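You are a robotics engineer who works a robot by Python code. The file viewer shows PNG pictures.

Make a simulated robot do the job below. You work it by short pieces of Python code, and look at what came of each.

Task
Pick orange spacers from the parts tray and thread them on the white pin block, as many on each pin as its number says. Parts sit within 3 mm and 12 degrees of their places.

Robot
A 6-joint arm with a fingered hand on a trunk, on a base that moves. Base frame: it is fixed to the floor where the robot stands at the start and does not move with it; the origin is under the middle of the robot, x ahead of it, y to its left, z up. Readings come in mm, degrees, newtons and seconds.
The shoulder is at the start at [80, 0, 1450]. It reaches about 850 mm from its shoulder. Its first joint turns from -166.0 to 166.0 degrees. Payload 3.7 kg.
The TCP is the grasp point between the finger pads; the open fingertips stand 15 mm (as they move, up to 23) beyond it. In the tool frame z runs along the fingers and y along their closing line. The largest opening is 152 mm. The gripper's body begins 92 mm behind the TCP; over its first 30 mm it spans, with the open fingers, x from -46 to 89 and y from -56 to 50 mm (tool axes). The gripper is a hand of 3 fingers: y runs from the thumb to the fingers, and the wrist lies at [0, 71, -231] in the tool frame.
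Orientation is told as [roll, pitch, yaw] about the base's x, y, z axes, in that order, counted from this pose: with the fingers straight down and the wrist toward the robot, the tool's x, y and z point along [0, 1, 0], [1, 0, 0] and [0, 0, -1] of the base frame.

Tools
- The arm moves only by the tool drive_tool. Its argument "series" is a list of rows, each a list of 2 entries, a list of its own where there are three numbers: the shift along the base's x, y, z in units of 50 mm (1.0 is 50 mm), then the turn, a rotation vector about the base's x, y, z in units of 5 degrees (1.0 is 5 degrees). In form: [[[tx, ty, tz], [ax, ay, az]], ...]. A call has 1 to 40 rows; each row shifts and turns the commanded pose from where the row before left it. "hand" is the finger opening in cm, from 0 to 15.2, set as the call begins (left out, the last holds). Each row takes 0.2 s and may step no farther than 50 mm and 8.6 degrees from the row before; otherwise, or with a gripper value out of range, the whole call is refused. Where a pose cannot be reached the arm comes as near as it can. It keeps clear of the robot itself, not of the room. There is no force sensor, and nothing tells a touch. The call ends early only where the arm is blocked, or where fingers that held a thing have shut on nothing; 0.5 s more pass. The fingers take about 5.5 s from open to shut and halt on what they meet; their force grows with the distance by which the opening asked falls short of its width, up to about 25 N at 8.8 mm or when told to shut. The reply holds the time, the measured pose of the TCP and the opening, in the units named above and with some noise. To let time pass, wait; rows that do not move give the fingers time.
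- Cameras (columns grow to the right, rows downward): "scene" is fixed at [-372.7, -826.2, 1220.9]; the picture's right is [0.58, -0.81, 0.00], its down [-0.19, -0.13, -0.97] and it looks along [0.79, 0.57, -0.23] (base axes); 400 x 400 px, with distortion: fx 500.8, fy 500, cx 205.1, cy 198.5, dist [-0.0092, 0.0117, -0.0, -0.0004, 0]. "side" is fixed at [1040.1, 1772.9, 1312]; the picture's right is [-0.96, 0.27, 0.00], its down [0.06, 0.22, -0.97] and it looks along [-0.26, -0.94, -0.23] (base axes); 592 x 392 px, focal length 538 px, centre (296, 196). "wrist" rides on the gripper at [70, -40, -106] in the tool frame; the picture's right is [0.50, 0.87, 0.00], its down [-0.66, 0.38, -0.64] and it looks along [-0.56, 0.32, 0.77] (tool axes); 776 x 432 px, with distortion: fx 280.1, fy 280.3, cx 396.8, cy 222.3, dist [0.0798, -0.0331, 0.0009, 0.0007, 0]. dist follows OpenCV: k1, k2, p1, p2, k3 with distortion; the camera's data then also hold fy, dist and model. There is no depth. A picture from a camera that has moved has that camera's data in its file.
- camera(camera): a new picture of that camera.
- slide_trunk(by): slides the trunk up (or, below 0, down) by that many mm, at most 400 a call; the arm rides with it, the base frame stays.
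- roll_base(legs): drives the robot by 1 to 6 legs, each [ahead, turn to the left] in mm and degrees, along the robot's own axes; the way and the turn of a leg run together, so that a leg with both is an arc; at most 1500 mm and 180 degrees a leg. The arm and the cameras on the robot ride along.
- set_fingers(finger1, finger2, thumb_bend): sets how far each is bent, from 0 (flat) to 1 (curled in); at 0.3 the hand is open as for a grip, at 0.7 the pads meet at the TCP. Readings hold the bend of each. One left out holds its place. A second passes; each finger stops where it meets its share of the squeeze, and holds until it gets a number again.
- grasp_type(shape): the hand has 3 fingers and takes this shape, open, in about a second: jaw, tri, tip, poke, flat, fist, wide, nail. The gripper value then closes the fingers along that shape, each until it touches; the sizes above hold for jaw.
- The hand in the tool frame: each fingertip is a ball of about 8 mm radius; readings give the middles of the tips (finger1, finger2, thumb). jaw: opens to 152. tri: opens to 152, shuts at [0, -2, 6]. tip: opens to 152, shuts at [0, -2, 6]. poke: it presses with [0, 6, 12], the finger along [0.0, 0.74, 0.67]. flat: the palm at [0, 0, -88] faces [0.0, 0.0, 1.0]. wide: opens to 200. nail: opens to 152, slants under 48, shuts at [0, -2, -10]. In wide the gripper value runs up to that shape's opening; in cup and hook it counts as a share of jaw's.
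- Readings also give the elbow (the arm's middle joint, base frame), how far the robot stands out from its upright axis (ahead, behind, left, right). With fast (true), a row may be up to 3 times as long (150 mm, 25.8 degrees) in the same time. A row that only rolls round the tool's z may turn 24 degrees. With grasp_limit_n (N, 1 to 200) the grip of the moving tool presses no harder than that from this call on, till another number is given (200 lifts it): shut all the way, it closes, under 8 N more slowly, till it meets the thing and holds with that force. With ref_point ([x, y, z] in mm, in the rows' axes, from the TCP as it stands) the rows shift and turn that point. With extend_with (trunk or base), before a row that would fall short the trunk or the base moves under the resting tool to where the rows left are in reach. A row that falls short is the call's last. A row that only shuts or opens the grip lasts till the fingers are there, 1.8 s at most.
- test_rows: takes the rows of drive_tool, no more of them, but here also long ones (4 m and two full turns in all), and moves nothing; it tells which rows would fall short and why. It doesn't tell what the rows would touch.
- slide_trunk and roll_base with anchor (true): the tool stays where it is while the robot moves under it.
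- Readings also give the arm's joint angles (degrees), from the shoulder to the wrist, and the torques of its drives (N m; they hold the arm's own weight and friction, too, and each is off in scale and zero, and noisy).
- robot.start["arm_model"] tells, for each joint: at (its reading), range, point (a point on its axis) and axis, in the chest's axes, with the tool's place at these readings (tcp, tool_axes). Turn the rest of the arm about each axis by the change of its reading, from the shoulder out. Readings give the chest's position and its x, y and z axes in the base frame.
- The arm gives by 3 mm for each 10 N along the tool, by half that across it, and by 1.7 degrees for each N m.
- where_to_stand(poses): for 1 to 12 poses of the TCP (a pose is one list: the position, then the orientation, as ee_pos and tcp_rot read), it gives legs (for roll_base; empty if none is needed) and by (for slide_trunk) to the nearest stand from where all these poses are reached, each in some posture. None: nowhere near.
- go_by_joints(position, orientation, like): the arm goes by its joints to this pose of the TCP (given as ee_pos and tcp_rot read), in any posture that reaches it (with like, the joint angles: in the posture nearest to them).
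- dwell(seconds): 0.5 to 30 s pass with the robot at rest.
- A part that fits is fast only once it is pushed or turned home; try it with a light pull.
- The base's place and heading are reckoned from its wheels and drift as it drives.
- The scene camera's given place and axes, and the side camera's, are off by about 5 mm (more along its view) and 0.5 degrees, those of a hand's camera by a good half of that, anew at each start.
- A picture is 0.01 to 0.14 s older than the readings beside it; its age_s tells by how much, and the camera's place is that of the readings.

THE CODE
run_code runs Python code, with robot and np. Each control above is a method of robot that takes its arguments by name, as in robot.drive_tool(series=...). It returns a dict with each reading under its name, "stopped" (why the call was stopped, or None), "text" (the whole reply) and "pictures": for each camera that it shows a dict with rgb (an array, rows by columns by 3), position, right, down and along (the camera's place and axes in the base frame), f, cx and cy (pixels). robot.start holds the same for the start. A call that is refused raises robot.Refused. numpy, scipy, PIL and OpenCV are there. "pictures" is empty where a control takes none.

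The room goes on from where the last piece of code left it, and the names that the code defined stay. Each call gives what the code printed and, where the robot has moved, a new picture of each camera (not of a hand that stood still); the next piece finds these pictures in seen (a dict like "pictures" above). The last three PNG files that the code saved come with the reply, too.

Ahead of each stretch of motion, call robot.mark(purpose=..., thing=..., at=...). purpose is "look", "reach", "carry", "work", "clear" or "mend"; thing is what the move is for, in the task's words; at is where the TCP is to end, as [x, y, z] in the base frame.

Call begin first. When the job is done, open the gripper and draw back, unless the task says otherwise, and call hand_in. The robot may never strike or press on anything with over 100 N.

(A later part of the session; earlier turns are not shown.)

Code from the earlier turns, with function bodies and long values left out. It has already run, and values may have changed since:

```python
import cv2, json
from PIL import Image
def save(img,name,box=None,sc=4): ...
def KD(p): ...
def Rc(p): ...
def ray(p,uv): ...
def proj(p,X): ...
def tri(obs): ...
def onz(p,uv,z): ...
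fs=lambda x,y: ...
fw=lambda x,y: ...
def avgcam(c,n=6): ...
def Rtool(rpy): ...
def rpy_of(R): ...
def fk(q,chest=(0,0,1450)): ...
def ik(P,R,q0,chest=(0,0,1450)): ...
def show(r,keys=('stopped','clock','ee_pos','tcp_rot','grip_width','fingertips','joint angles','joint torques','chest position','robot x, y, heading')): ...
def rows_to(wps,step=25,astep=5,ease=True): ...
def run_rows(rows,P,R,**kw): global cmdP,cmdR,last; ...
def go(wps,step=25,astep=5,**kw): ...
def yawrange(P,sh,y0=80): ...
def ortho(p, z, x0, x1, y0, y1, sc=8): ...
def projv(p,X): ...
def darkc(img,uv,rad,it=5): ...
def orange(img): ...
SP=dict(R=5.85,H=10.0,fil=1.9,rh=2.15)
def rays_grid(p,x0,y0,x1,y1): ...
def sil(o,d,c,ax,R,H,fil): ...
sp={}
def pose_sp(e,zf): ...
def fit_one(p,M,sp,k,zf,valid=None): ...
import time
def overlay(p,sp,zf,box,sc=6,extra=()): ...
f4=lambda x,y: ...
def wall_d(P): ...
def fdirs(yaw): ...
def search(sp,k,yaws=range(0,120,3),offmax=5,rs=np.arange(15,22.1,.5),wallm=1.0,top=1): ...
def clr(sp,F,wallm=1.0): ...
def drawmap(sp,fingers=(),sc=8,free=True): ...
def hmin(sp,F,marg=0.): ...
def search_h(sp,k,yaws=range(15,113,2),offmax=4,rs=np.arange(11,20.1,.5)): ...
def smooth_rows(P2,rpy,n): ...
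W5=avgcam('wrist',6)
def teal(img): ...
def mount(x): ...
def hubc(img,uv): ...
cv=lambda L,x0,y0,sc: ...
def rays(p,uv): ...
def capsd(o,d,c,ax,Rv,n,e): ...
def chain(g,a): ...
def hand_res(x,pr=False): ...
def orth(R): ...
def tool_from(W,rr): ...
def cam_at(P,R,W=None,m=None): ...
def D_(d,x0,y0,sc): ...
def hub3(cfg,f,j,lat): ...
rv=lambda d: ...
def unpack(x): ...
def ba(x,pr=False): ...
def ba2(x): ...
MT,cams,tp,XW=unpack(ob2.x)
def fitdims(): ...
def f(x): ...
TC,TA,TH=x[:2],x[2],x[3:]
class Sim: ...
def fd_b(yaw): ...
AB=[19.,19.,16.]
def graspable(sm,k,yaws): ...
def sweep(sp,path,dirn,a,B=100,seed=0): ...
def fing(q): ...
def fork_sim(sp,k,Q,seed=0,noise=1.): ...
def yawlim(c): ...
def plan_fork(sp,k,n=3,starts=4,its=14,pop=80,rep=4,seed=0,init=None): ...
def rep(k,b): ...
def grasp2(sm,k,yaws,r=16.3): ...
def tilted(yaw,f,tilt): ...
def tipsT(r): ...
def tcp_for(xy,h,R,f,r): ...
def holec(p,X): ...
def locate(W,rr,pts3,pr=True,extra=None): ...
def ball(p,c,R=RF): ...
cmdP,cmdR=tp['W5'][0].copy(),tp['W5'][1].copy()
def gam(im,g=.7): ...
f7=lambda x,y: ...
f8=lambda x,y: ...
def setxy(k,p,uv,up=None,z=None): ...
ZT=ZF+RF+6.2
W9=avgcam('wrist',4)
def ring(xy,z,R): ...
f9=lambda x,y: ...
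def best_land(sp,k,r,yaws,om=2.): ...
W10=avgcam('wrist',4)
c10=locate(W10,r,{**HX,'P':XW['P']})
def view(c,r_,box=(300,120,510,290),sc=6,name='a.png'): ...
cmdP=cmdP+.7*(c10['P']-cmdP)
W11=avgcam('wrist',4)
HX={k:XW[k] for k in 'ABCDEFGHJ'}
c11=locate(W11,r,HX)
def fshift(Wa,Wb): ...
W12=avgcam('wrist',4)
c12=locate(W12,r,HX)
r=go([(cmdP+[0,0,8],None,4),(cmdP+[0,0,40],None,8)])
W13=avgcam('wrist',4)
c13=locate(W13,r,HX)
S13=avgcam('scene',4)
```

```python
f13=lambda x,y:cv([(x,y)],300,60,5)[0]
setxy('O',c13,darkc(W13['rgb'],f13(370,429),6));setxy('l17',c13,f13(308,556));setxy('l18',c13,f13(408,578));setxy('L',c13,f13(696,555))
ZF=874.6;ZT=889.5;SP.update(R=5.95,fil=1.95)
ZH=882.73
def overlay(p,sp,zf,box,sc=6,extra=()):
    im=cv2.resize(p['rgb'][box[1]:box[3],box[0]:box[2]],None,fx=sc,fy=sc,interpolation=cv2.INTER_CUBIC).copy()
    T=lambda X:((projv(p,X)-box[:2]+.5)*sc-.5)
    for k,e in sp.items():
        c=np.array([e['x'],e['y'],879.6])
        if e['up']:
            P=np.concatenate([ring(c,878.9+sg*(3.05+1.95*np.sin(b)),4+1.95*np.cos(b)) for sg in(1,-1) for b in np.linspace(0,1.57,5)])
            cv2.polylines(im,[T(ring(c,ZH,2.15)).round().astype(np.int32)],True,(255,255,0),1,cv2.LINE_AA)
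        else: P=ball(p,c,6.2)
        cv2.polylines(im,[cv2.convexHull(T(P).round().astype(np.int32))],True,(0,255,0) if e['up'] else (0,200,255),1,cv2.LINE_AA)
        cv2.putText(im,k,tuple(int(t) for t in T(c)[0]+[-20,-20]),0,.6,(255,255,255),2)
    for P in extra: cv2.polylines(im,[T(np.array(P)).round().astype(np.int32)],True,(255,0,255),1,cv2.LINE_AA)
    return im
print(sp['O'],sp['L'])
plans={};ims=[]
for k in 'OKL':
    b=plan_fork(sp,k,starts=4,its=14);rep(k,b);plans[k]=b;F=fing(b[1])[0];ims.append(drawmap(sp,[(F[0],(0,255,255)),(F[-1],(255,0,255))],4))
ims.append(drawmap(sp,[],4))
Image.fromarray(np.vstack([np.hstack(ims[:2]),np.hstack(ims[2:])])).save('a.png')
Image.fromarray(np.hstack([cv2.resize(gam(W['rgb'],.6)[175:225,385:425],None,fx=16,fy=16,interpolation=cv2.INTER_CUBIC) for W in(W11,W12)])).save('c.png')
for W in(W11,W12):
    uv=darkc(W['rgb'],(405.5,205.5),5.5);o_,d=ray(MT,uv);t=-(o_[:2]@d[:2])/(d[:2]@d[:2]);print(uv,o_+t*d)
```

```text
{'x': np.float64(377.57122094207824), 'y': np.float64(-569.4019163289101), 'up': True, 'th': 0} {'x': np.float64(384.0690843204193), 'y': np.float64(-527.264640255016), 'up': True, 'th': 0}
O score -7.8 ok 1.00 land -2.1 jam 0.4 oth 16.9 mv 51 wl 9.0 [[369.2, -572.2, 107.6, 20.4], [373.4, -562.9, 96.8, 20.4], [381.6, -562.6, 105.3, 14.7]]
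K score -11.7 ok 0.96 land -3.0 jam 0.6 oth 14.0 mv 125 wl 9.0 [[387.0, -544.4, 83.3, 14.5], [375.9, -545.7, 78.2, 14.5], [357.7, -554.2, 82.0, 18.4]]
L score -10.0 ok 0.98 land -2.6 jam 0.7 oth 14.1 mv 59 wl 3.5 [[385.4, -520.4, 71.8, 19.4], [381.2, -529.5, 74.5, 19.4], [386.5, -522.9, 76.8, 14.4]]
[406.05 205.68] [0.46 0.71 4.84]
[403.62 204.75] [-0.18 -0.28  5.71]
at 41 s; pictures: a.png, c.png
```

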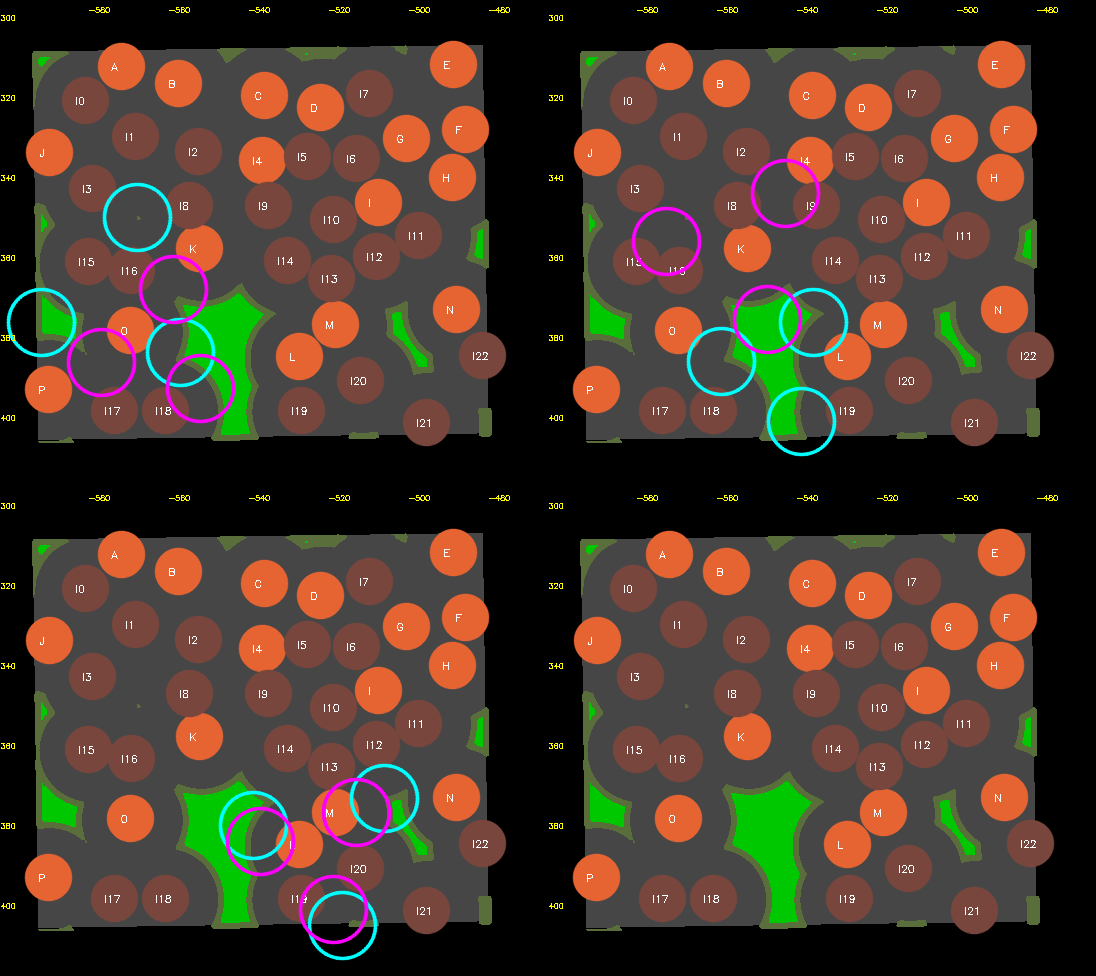

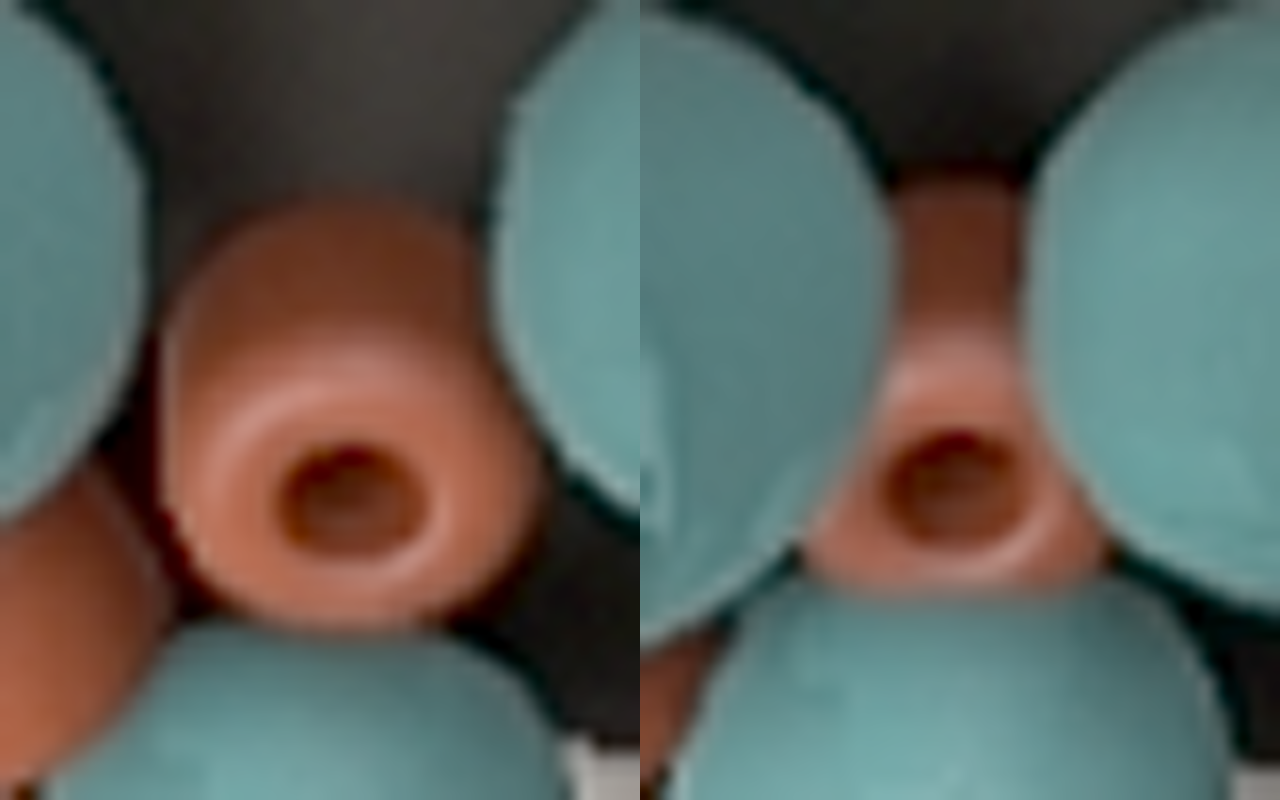

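```python
def expand(P):
    """finger change mostly precedes each move"""
    out=[P[:,0]]
    for j in range(1,P.shape[1]):
        d=np.linalg.norm(P[:,j,:2]-P[:,j-1,:2],axis=1);fr=np.clip((np.abs(P[:,j,3]-P[:,j-1,3])-2)/(d+1e-3),0,1)[:,None]*.7
        a=P[:,j-1]+fr*(P[:,j]-P[:,j-1]);a[:,3]=P[:,j,3];out+= [a,P[:,j]]
    return np.stack(out,1)
def fixr(P):
    P[...,3]=np.clip(P[...,3],9.8,24);P[:,-1,3]=np.maximum(P[:,-1,3],15.5)
    for j in range(P.shape[1]-2,-1,-1):
        m=np.abs(P[:,j,3]-P[:,j+1,3])<1.55;P[m,j,3]=P[m,j+1,3]
    return P
def plan_fork(sp,k,n=3,starts=4,its=14,pop=80,rep=4,seed=0,init=None):
    g=np.random.default_rng(seed);c=np.array([sp[k]['x'],sp[k]['y']]);res=[]
    if init is None:
        N=60000;q=np.c_[c+g.normal(0,22,(N,2)),g.uniform(yawlim(c)[0],yawlim(c)[1],N),g.uniform(10,19,N)];sm=Sim(sp,N,0,0.,reach=0);cl=sm.clear(q[:,:2],q[:,2],q[:,3],AB)
        d=np.hypot(sm.x-q[:,:1],sm.y-q[:,1:2]);d[:,sm.names.index(k)]=99
        sc=2*np.minimum(cl-.8,0)-.12*np.linalg.norm(q[:,:2]-c,axis=1)+.1*np.minimum(q[:,3],16)-10*(d.min(1)<9);cand=[]
        for j in np.argsort(-sc)[:400]:
            if all(np.linalg.norm((q[j]-p)[:3]*[1,1,.4])>8 for p in cand): cand.append(q[j])
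            if len(cand)==starts: break
        init=[np.linspace(q0,np.r_[TC+np.clip(c-TC,-TH+11,TH-11),q0[2],17.5],n) for q0 in cand]
    for mu in init:
        mu=np.array(mu,float);n=len(mu);sd=np.tile([4,4,10,2],(n,1))*1.;sd[0]=[1.5,1.5,5,1]
        for it in range(its):
            P=mu+sd*g.normal(size=(pop,n,4));P[0]=mu;P=fixr(P)
            for j in range(n): P[:,j,2]=np.clip(P[:,j,2],*yawlim(mu[j]))
            sc=fork_sim(sp,k,np.repeat(expand(P),rep,0),it).score.reshape(pop,rep).mean(1)-.15*(np.abs(np.diff(P[...,3],axis=1))>0).sum(1);el=P[np.argsort(-sc)[:pop//7]];mu=el.mean(0);sd=.3*sd+.8*el.std(0)+.03
        mu=fixr(mu[None])[0];sm=fork_sim(sp,k,np.repeat(expand(mu[None]),100,0),99);res.append((sm.score.mean(),mu,sm))
    res.sort(key=lambda t:-t[0]);return res[0]
def planall(ks,**kw):
    ims=[]
    for k in ks:
        b=plan_fork(sp,k,**kw);rep(k,b);plans[k]=b;F=fing(b[1])[0]
        ims.append(np.vstack([drawmap(sp,[(F[0],(0,255,255))]+[(f,(255,255,255)) for f in F[1:-1]]+[(F[-1],(255,0,255))],4),drawmap(b[2].state(int(np.argsort(b[2].score)[50])),[(F[-1],(255,0,255))],4)]))
    Image.fromarray(np.hstack(ims)).save('a.png')
t0=time.time();planall('OKL',starts=3,its=16);print(time.time()-t0)
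def gap(W):
    t=W['rgb'].astype(float);g=t[...,1]-t[...,0];sub=cv2.resize(g[184:200,388:422],None,fx=8,fy=1,interpolation=cv2.INTER_CUBIC)
    return min((row<.5*(row[:8].mean()+row[-8:].mean())/2+.5*max(row.min(),-5)).sum() for row in sub)/8
print([gap(W) for W in(W5,W9,W10,W11,W12)],fshift(W5,W9))
```

```text
O score -5.8 ok 1.00 land -1.0 jam 0.3 oth 20.1 mv 59 wl 4.2 [[384.9, -545.8, 84.2, 9.8], [389.7, -556.3, 105.8, 9.8], [378.1, -571.4, 106.3, 18.0]]
K score -6.7 ok 0.99 land -1.1 jam 0.5 oth 15.2 mv 101 wl 9.0 [[379.0, -547.1, 56.0, 9.9], [373.4, -555.8, 52.5, 17.0], [359.0, -553.1, 46.8, 17.0]]
L score -6.0 ok 1.00 land -1.0 jam 0.4 oth 19.1 mv 85 wl 4.5 [[384.8, -545.5, 83.9, 9.9], [381.2, -540.5, 82.0, 17.1], [383.6, -528.1, 83.8, 17.1]]
21.570992946624756
[np.float64(17.125), np.float64(22.75), np.float64(23.75), np.float64(22.75), np.float64(10.25)] [[3.31, -1.6], [0.15, 1.95], [-2.27, -1.22]]
at 41 s; pictures: a.png
```

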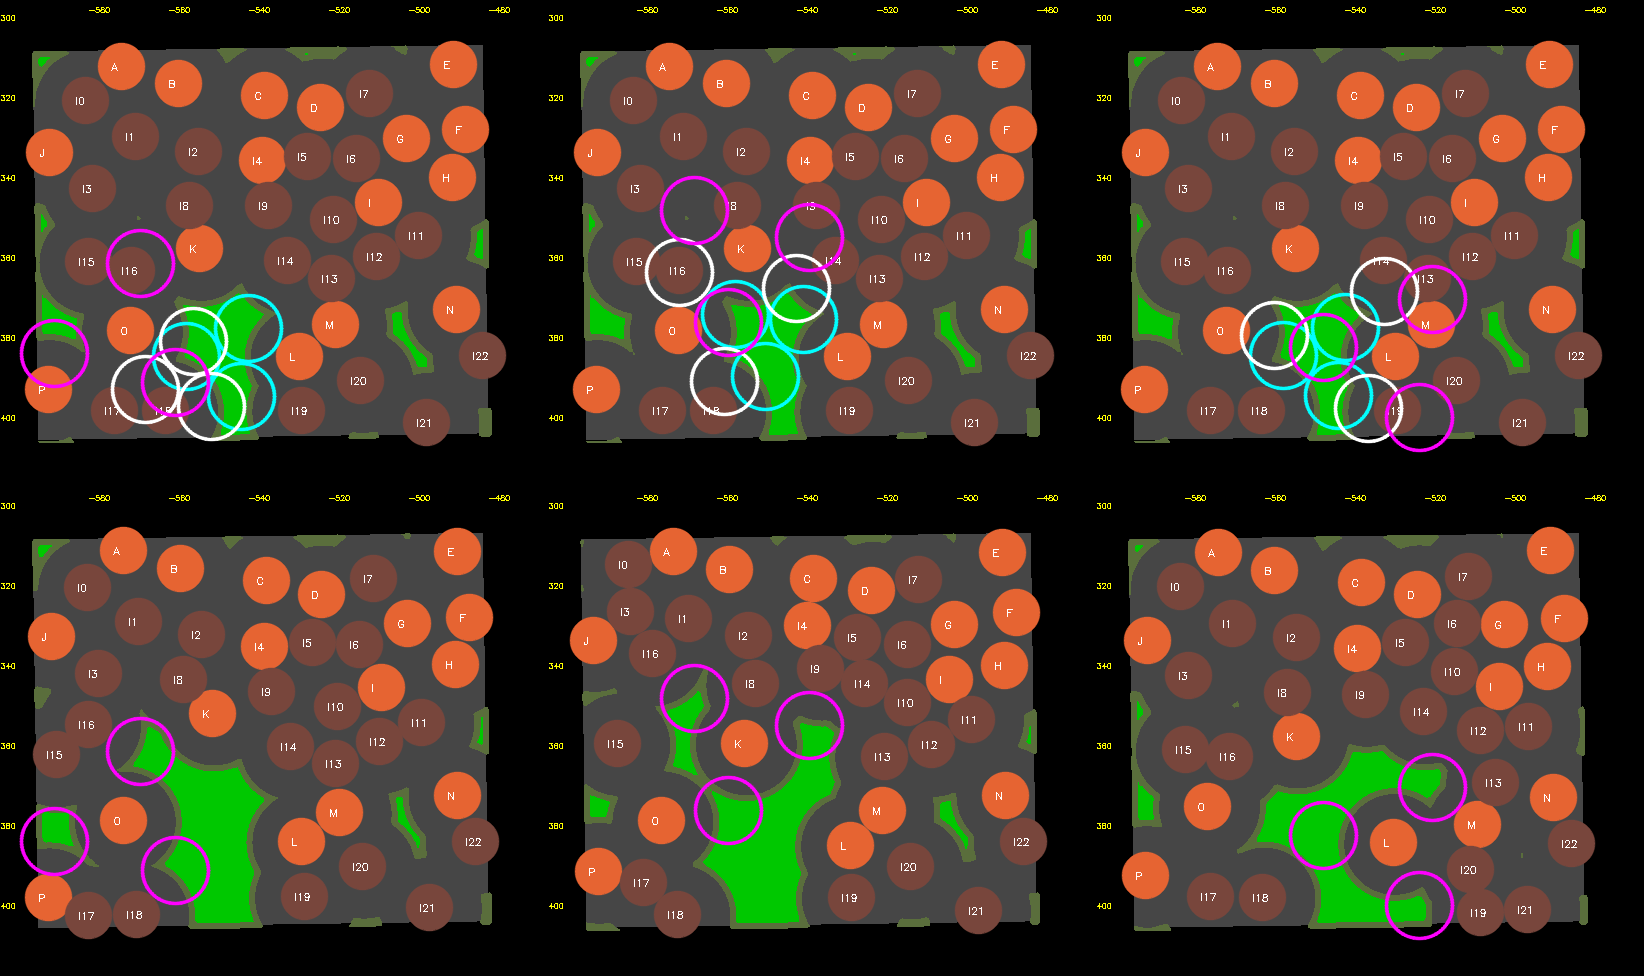

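```python
_fixr=fixr
def fixr(P):
    P=_fixr(P);P[:,0,3]=8.2;return P
planall('K',init=[plans['K'][1],[[381,-547,65,8.2],[376,-550,60,17],[358,-552.5,55,17]],[[380,-547,56,8.2],[358,-552.5,50,17]]],its=20,pop=100,rep=6)
fixr=_fixr
Q=plans['K'][1]
cmdP,cmdR=c13['P'].copy(),c13['R'].copy()
robot.mark(purpose='mend',thing='orange spacer',at=[Q[-1,0],Q[-1,1],ZT])
r=run_rows(*smooth_rows([Q[0,0],Q[0,1],ZT+14],[0,0,Q[0,2]],7));show(r)
W=avgcam('wrist',4);c=locate(W,r,HX);view(c,8.2,(300,60,560,260),5,'b.png')
```

```text
K score -5.0 ok 0.99 land -0.2 jam 0.5 oth 15.3 mv 97 wl 9.0 [[378.7, -547.4, 57.0, 8.2], [370.2, -554.3, 52.0, 17.5], [358.6, -552.3, 45.0, 17.5]]
stopped None
clock 43.0
ee_pos [379.6, -546.4, 902.3]
tcp_rot [0.1, 0.0, 57.1]
grip_width 0.0
fingertips [[7.5, 4.0, 7.1], [-6.2, 3.9, 6.7], [0.6, -8.3, 7.7]]
joint angles [-8.2, 45.2, 0.0, 45.9, -38.3, -78.8, -105.6]
joint torques [0.0, 15.24, 0.09, 4.08, -0.54, 0.1, 0.08]
chest position [52.6, -1.1, 1380.6]
robot x, y, heading [55.5, 1.2, -60.2]
read [ 379.2  -546.02  902.06] vision [ 379.02 -547.07  903.31] [ 0.1   0.04 57.28] cmd [ 378.7  -547.38  903.5 ] [ 0.  0. 57.] {'A': 0.1, 'B': 0.2, 'C': 0.2, 'D': 0.6, 'F': 0.1, 'G': 0.3, 'H': 0.3, 'J': 0.3}
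tips [[375.2, -539.8], [387.2, -547.5], [374.6, -554.0]] [14.27 14.24 14.26]
at 43 s; pictures: scene, wrist, side, a.png, b.png
```

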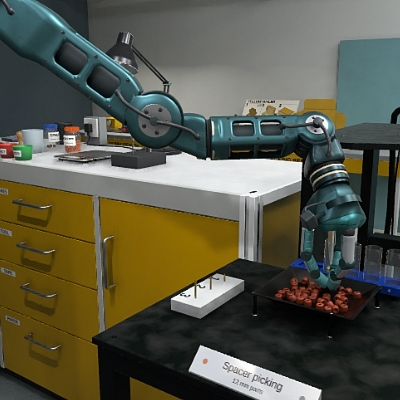

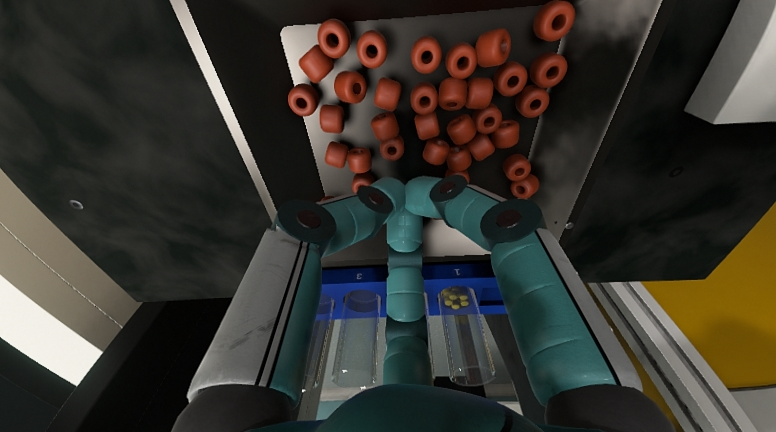

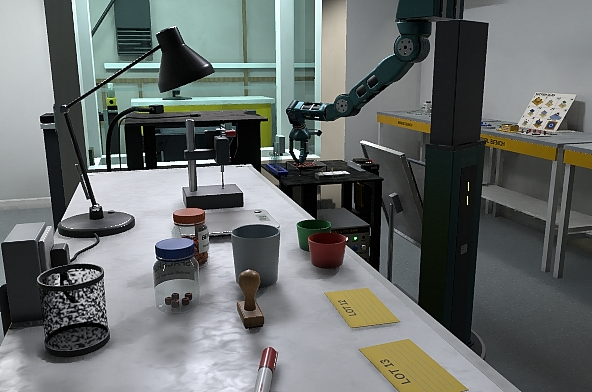

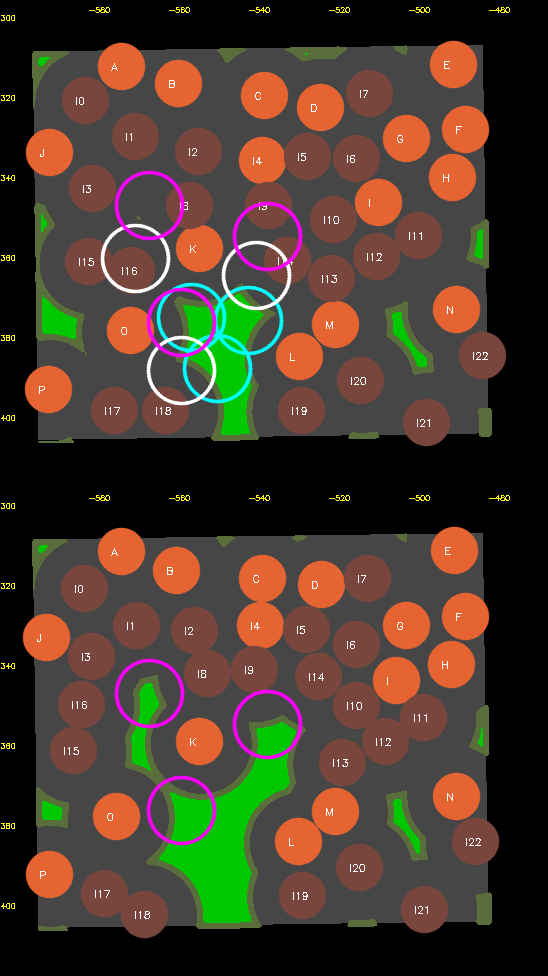

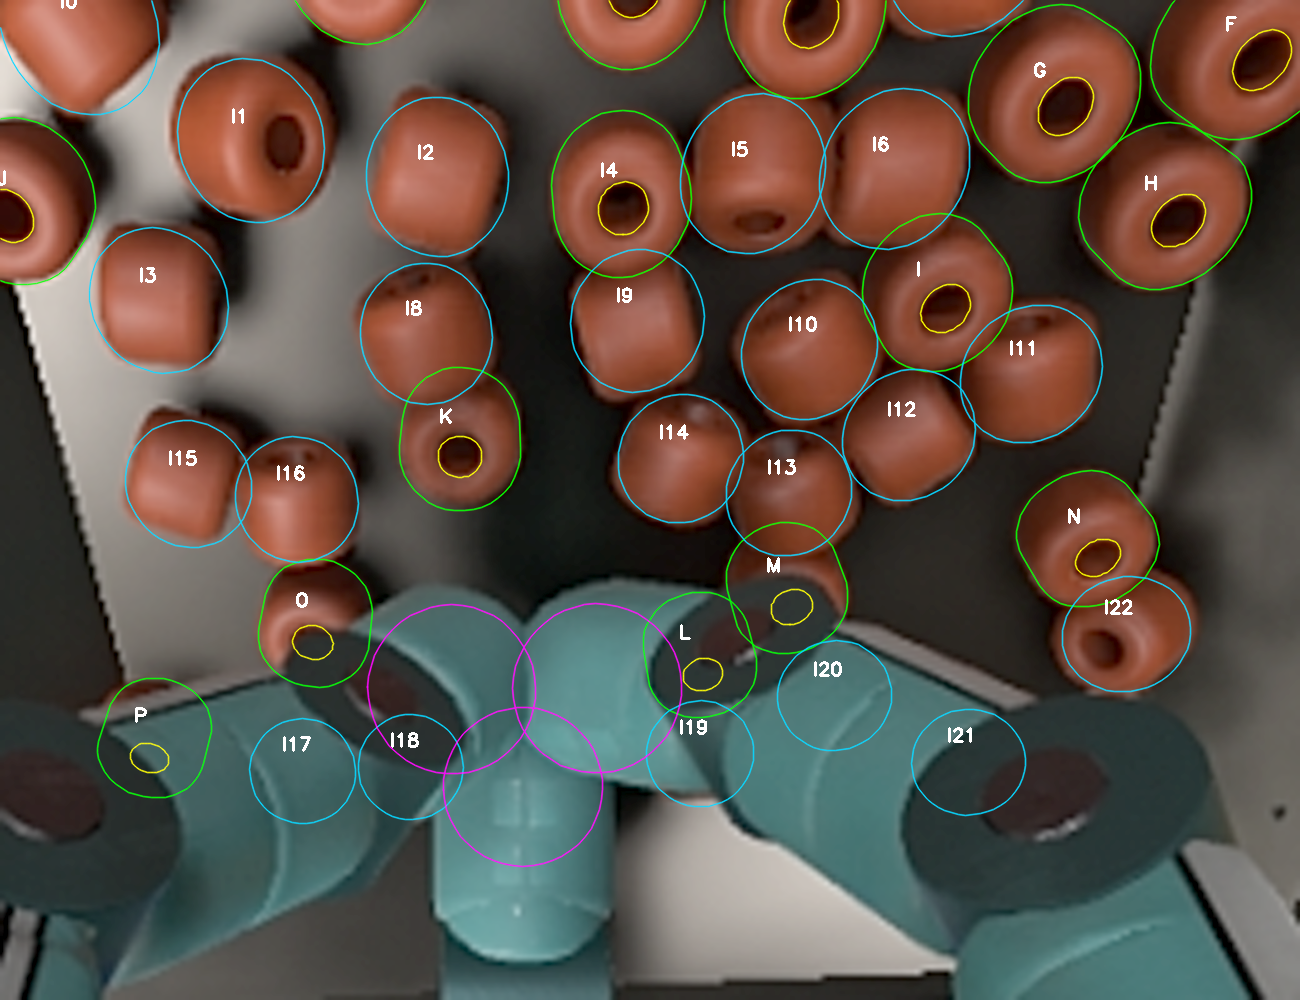

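```python
def sync(c,k=.7):
    global cmdP
    cmdP=cmdP+k*(c['P']-cmdP)
sync(c)
r=go([([Q[0,0],Q[0,1],891.7],None)],step=4)
r=go([([Q[1,0],Q[1,1],890.8],[0,0,Q[1,2]],4),([Q[2,0],Q[2,1],890.6],[0,0,Q[2,2]],3)],hand=1.9);show(r)
W14=W=avgcam('wrist',4);c=locate(W,r,HX);view(c,17.5,(290,70,550,270),5)
save(gam(avgcam('scene',4)['rgb']),'b.png',(260,245,400,325),10)
```

```text
stopped None
clock 45.6
ee_pos [357.8, -553.4, 890.0]
tcp_rot [-0.1, 0.0, 44.9]
grip_width 18.1
fingertips [[16.1, 8.9, 5.8], [-16.4, 8.9, 6.3], [-0.1, -16.9, 6.0]]
joint angles [-6.4, 48.2, 0.0, 37.1, -40.1, -80.7, -93.6]
joint torques [0.42, 15.3, -0.1, 4.0, -0.57, 0.12, 0.06]
chest position [52.4, -1.0, 1380.6]
robot x, y, heading [55.5, 1.2, -60.2]
read [ 358.05 -552.59  889.92] vision [ 358.57 -552.66  890.18] [-0.08 -0.03 44.85] cmd [ 358.61 -552.28  890.6 ] [ 0.    0.   44.95] {'A': 0.3, 'B': 0.1, 'C': 2.8, 'D': 8.0, 'E': 0.0, 'F': 0.4, 'G': 0.4, 'H': 3.8, 'J': 0.0}
tips [[354.1, -535.7], [375.5, -557.2], [346.2, -565.0]] [1.11 1.16 1.12]
at 46 s; pictures: scene, wrist, side, a.png, b.png
```

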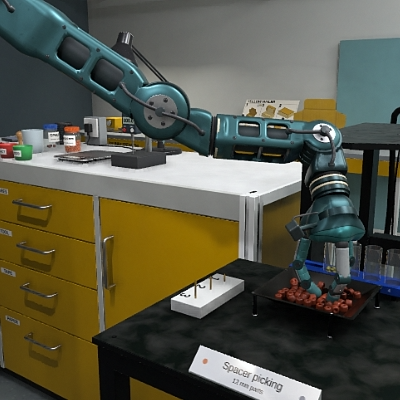

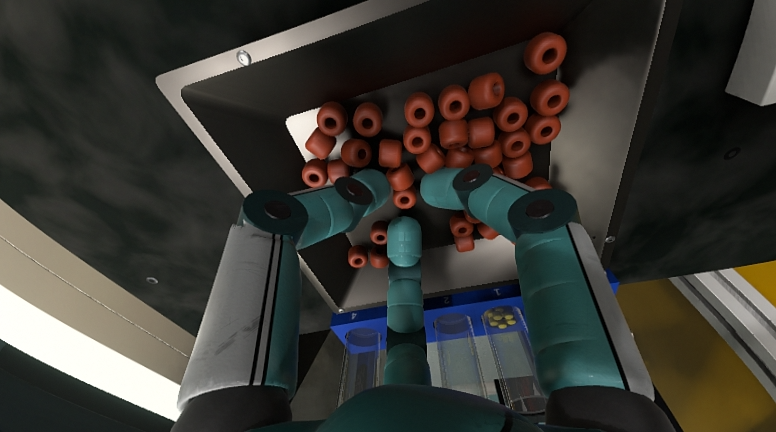

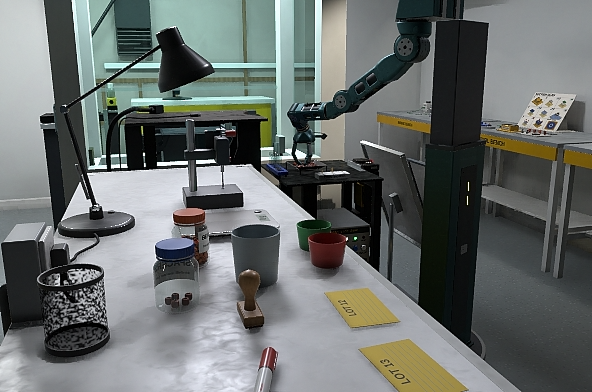

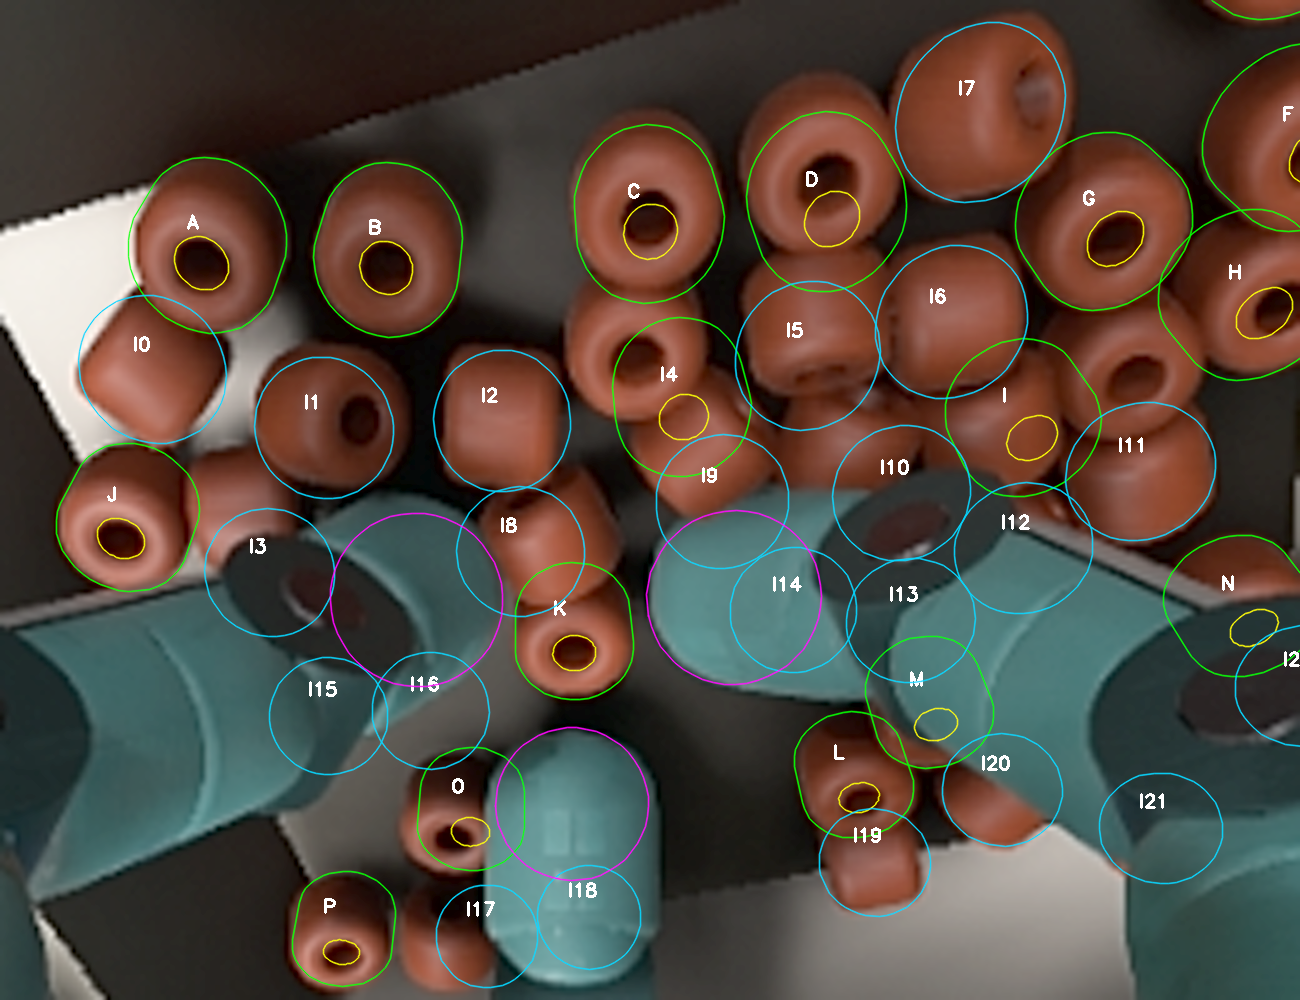

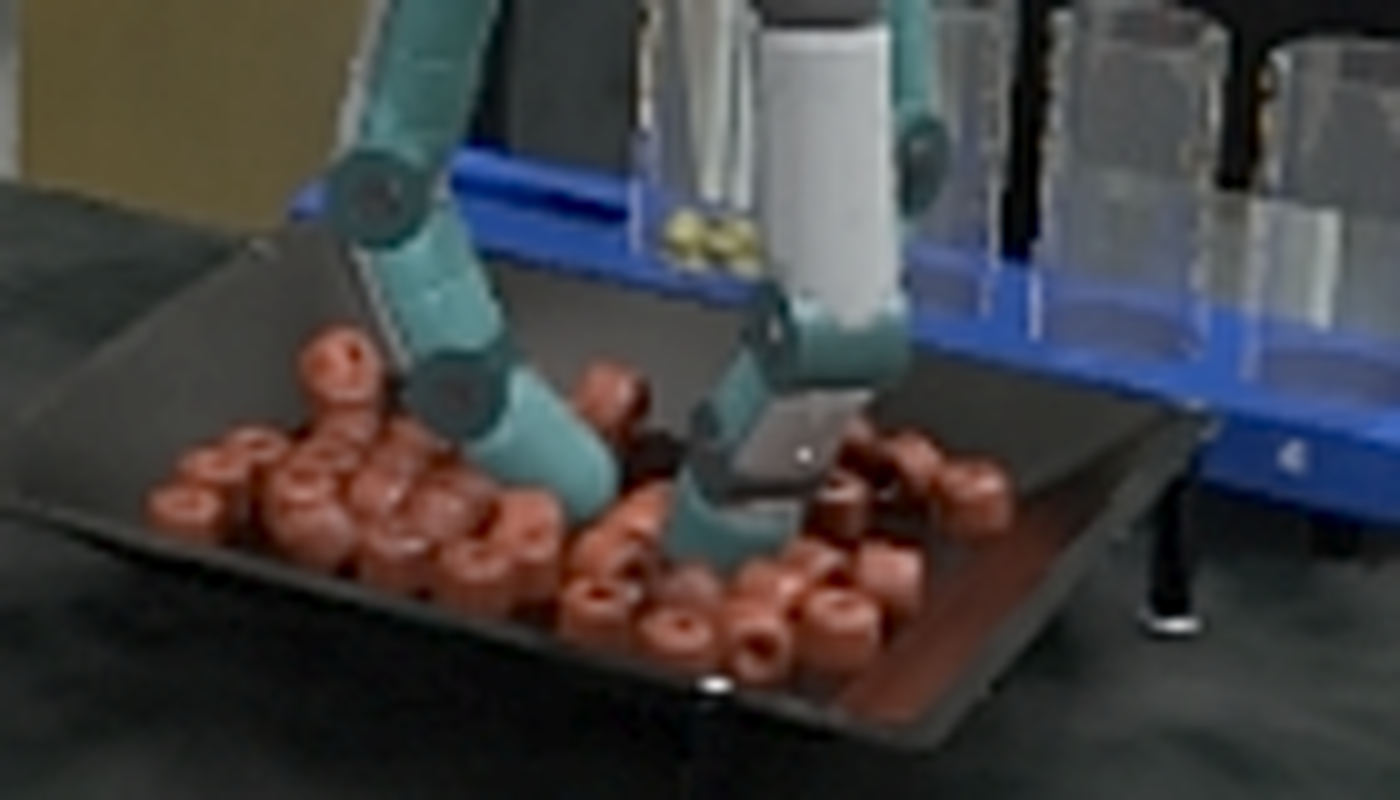

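```python
sync(c)
r=go([([359.8,-552.5,890.4],[0,0,51],3),([366.8,-553.3,890.4],[0,0,52],2.5),([364.6,-553,889.9],None,2)],hand=1.48);show(r)
HX={k:XW[k] for k in 'ABEJ'}
def screws(W,rr):
    P0,R0_,_,_=tool_from(W,rr);return cam_at(P0,R0_,W)
W15=W=avgcam('wrist',4);c=locate(W,r,HX)
uv=darkc(W['rgb'],(404.5,203),5.5,10);setxy('K',c,uv);print(uv,sp['K'],gap(W));view(c,15.4,(290,70,550,270),5)
```

```text
stopped None
clock 47.7
ee_pos [364.4, -553.5, 891.1]
tcp_rot [0.1, 0.0, 51.8]
grip_width 14.2
fingertips [[10.8, 6.0, 4.6], [-11.2, 6.0, 5.4], [-0.2, -13.6, 5.1]]
joint angles [-6.8, 46.9, 0.0, 39.8, -39.5, -77.6, -99.8]
joint torques [0.13, 14.07, 0.0, 3.78, -0.46, 0.06, 0.05]
chest position [52.4, -0.7, 1380.6]
robot x, y, heading [55.5, 1.2, -60.2]
read [ 364.49 -553.37  890.22] vision [ 365.2  -553.56  890.98] [ 0.1   0.03 51.8 ] cmd [ 364.6 -553.   889.9] [ 0.  0. 52.] {'A': 0.2, 'B': 0.1, 'E': 0.0, 'J': 0.3}
[403.07 203.59] {'x': np.float64(366.2268182507741), 'y': np.float64(-554.2636230969321), 'up': True, 'th': 0} 12.125
tips [[359.5, -539.3], [380.4, -555.8], [355.7, -565.7]] [1.95 1.9  1.94]
at 48 s; pictures: scene, wrist, side, a.png
```

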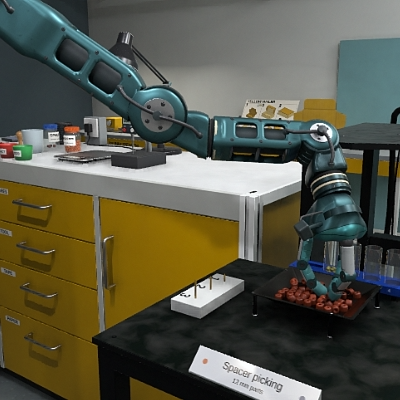

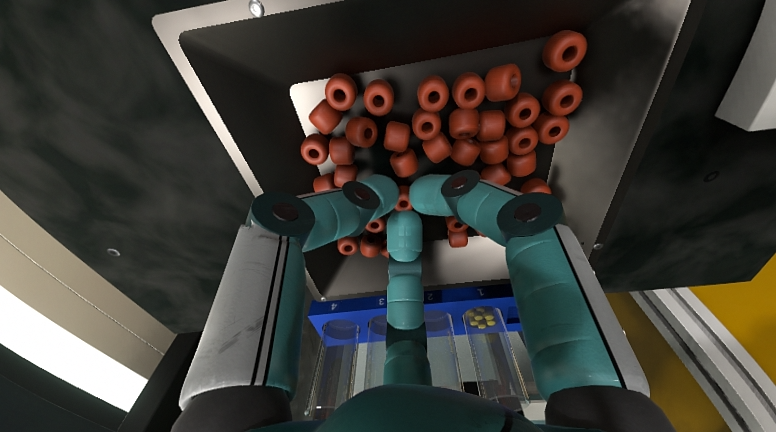

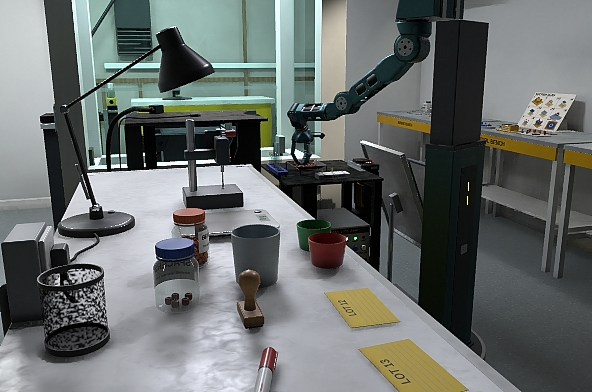

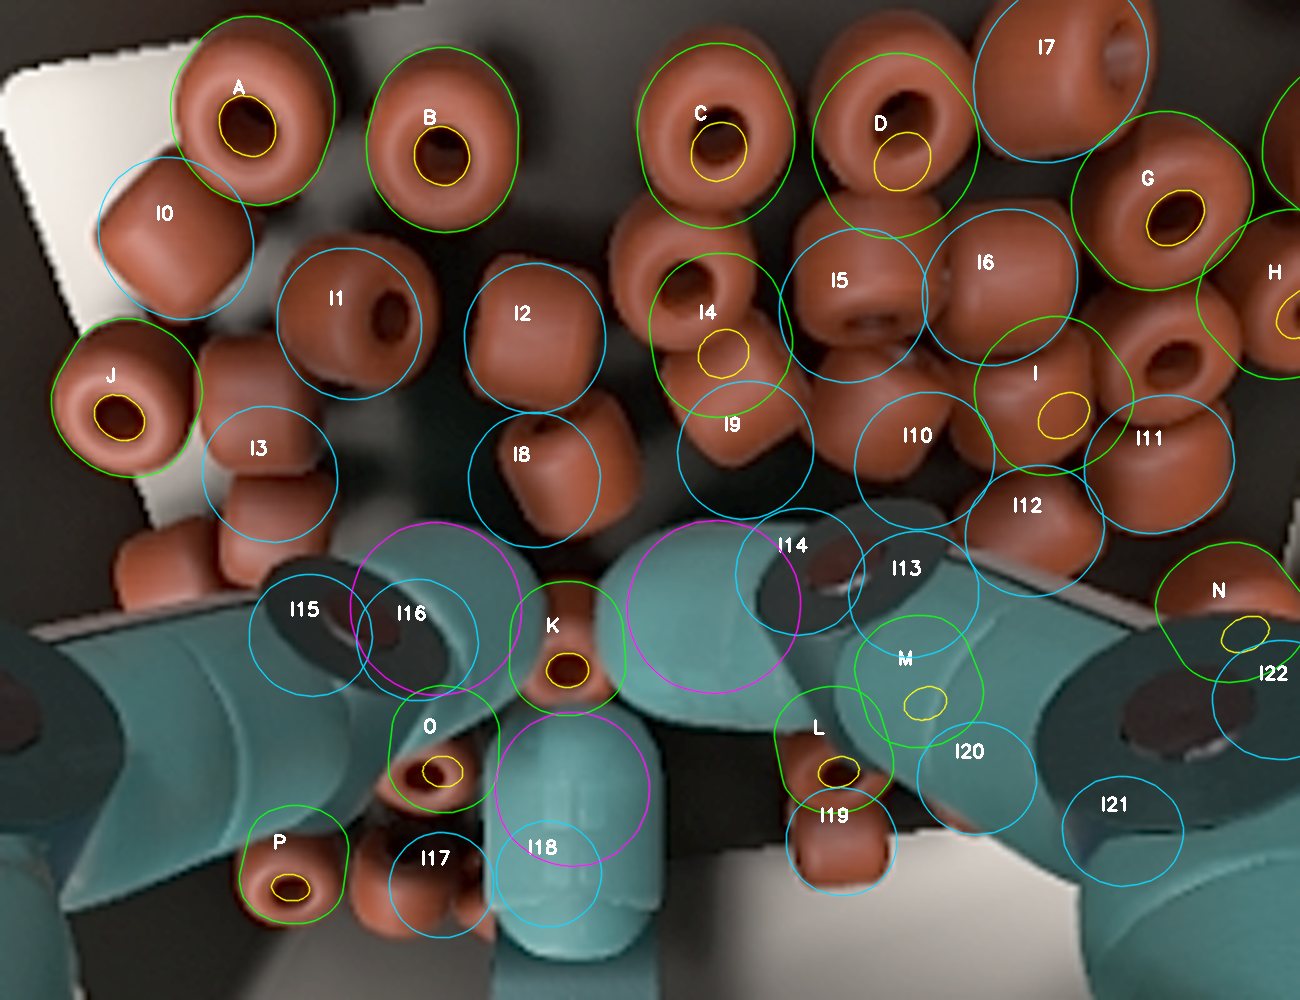

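```python
r=go([([365.2,-553.6,889.9],None),([365.2,-553.6,887.2],None,1.5)],hand=1.79,grasp_limit_n=1);show(r)
W16=W=avgcam('wrist',4);c=locate(W,r,HX)
uv=darkc(W['rgb'],(404,205),5.5,10);setxy('K',c,uv);print(uv,sp['K'],gap(W),gap(W14),fshift(W14,W));view(c,17,(330,140,480,270),8)
```

```text
stopped None
clock 48.6
ee_pos [364.4, -554.1, 889.0]
tcp_rot [0.0, 0.0, 51.8]
grip_width 17.6
fingertips [[14.2, 8.3, 5.8], [-15.5, 8.6, 6.1], [-0.3, -16.5, 6.1]]
joint angles [-6.8, 47.0, 0.0, 39.3, -39.5, -77.4, -99.5]
joint torques [0.02, 13.74, 0.14, 3.51, -0.38, 0.27, 0.18]
chest position [52.1, -0.2, 1379.1]
robot x, y, heading [55.5, 1.2, -60.3]
read [ 364.26 -554.03  888.8 ] vision [ 364.84 -553.44  889.85] [ 0.07  0.06 51.79] cmd [ 365.2 -553.6  887.2] [ 0.  0. 52.] {'A': 0.2, 'B': 0.1, 'E': 0.1, 'J': 0.2}
[403.54 204.16] {'x': np.float64(365.4455886539173), 'y': np.float64(-553.8730105953932), 'up': True, 'th': 0} 28.0 30.0 [[-2.82, 1.3], [-0.41, -1.41], [-0.76, -0.13]]
tips [[358.5, -537.7], [381.7, -555.9], [354.3, -566.8]] [0.81 0.77 0.82]
at 49 s; pictures: scene, wrist, side, a.png
```

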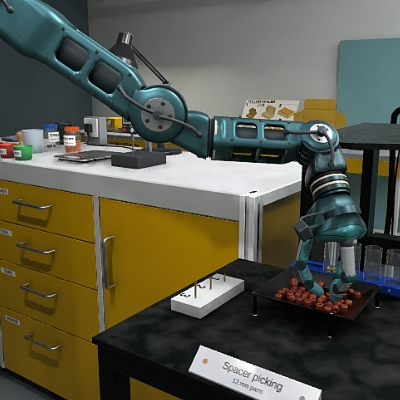

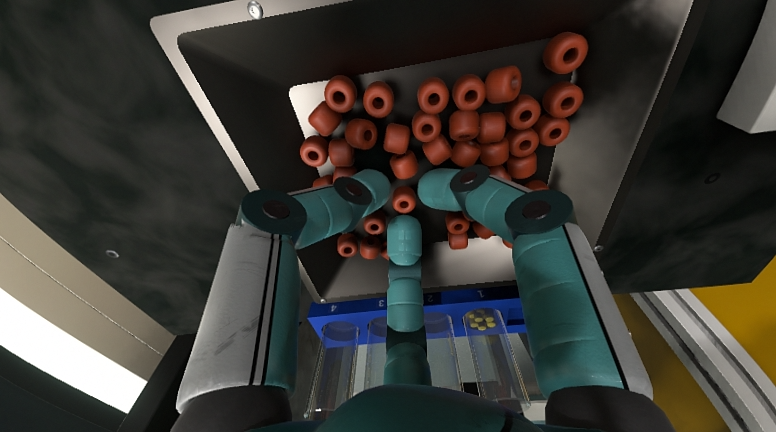

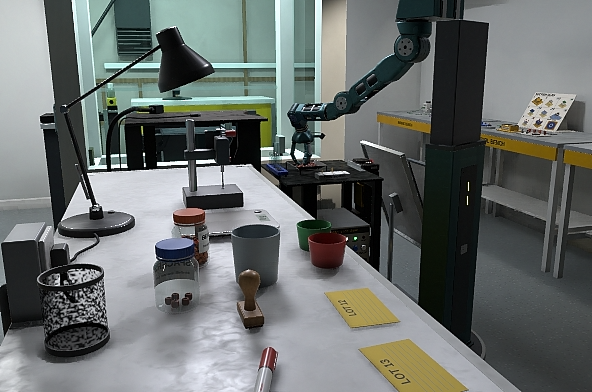

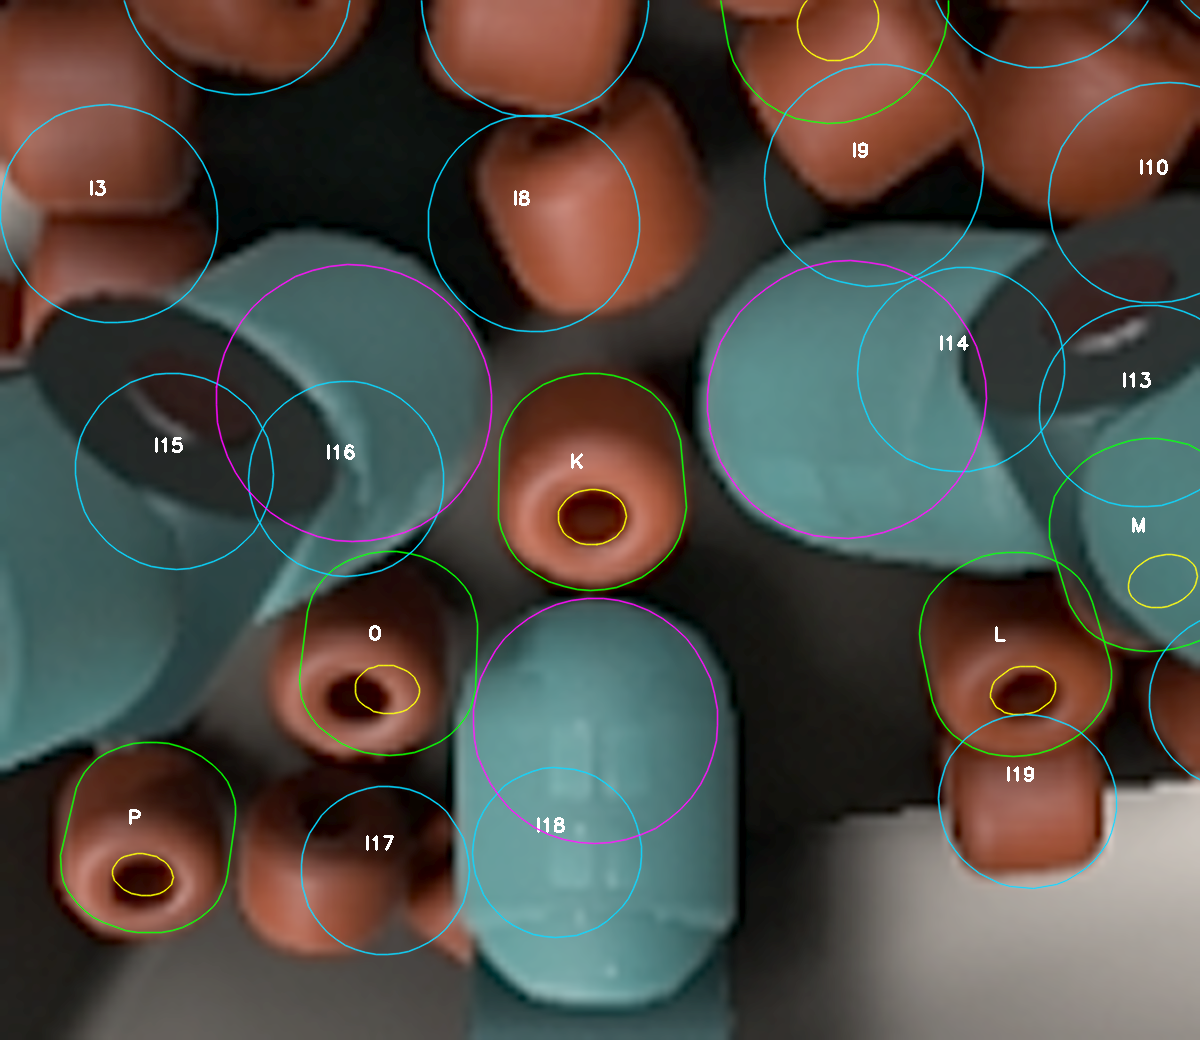

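```python
def inhand(W):
    uv=darkc(W['rgb'],(404,203.5),5.5,10);o_,d=ray(MT,uv);t=-(o_[:2]@d[:2])/(d[:2]@d[:2]);return uv,o_+t*d
Z0=[[0,0,0],[0,0,0]]
r=run_rows([[[-.2/50,0,2.3/50],[0,0,0]],Z0,Z0,Z0],cmdP+[-.2,0,2.3],cmdR,hand=0,grasp_limit_n=1);show(r)
W17=W=avgcam('wrist',2);c=locate(W,r,HX);print(inhand(W),gap(W))
def strip(Wl,name='c.png',sc=10,box=(375,165,435,230)):
    Image.fromarray(np.hstack([cv2.resize(gam(W['rgb'],.6)[box[1]:box[3],box[0]:box[2]],None,fx=sc,fy=sc,interpolation=cv2.INTER_CUBIC) for W in Wl])).save(name)
strip([W16,W17])
```

```text
stopped None
clock 50.1
ee_pos [364.8, -554.2, 888.9]
tcp_rot [0.1, -0.1, 51.8]
grip_width 10.2
fingertips [[11.1, 6.2, 6.6], [-10.8, 6.3, 6.3], [0.5, -12.8, 5.9]]
joint angles [-6.8, 47.1, 0.0, 39.3, -39.5, -77.4, -99.6]
joint torques [0.12, 14.01, 0.08, 3.8, -0.47, 0.15, 0.04]
chest position [52.4, -0.6, 1379.0]
robot x, y, heading [55.5, 1.2, -60.2]
read [ 364.68 -554.14  888.72] vision [ 365.2  -553.53  889.72] [ 0.15 -0.01 51.78] cmd [ 365.  -553.6  889.5] [ 0.  0. 52.] {'A': 0.2, 'B': 0.1, 'E': 0.1, 'J': 0.2}
(array([403.57, 204.56]), array([-0.19, -0.31,  5.87])) 13.625
at 50 s; pictures: scene, wrist, side, c.png
```

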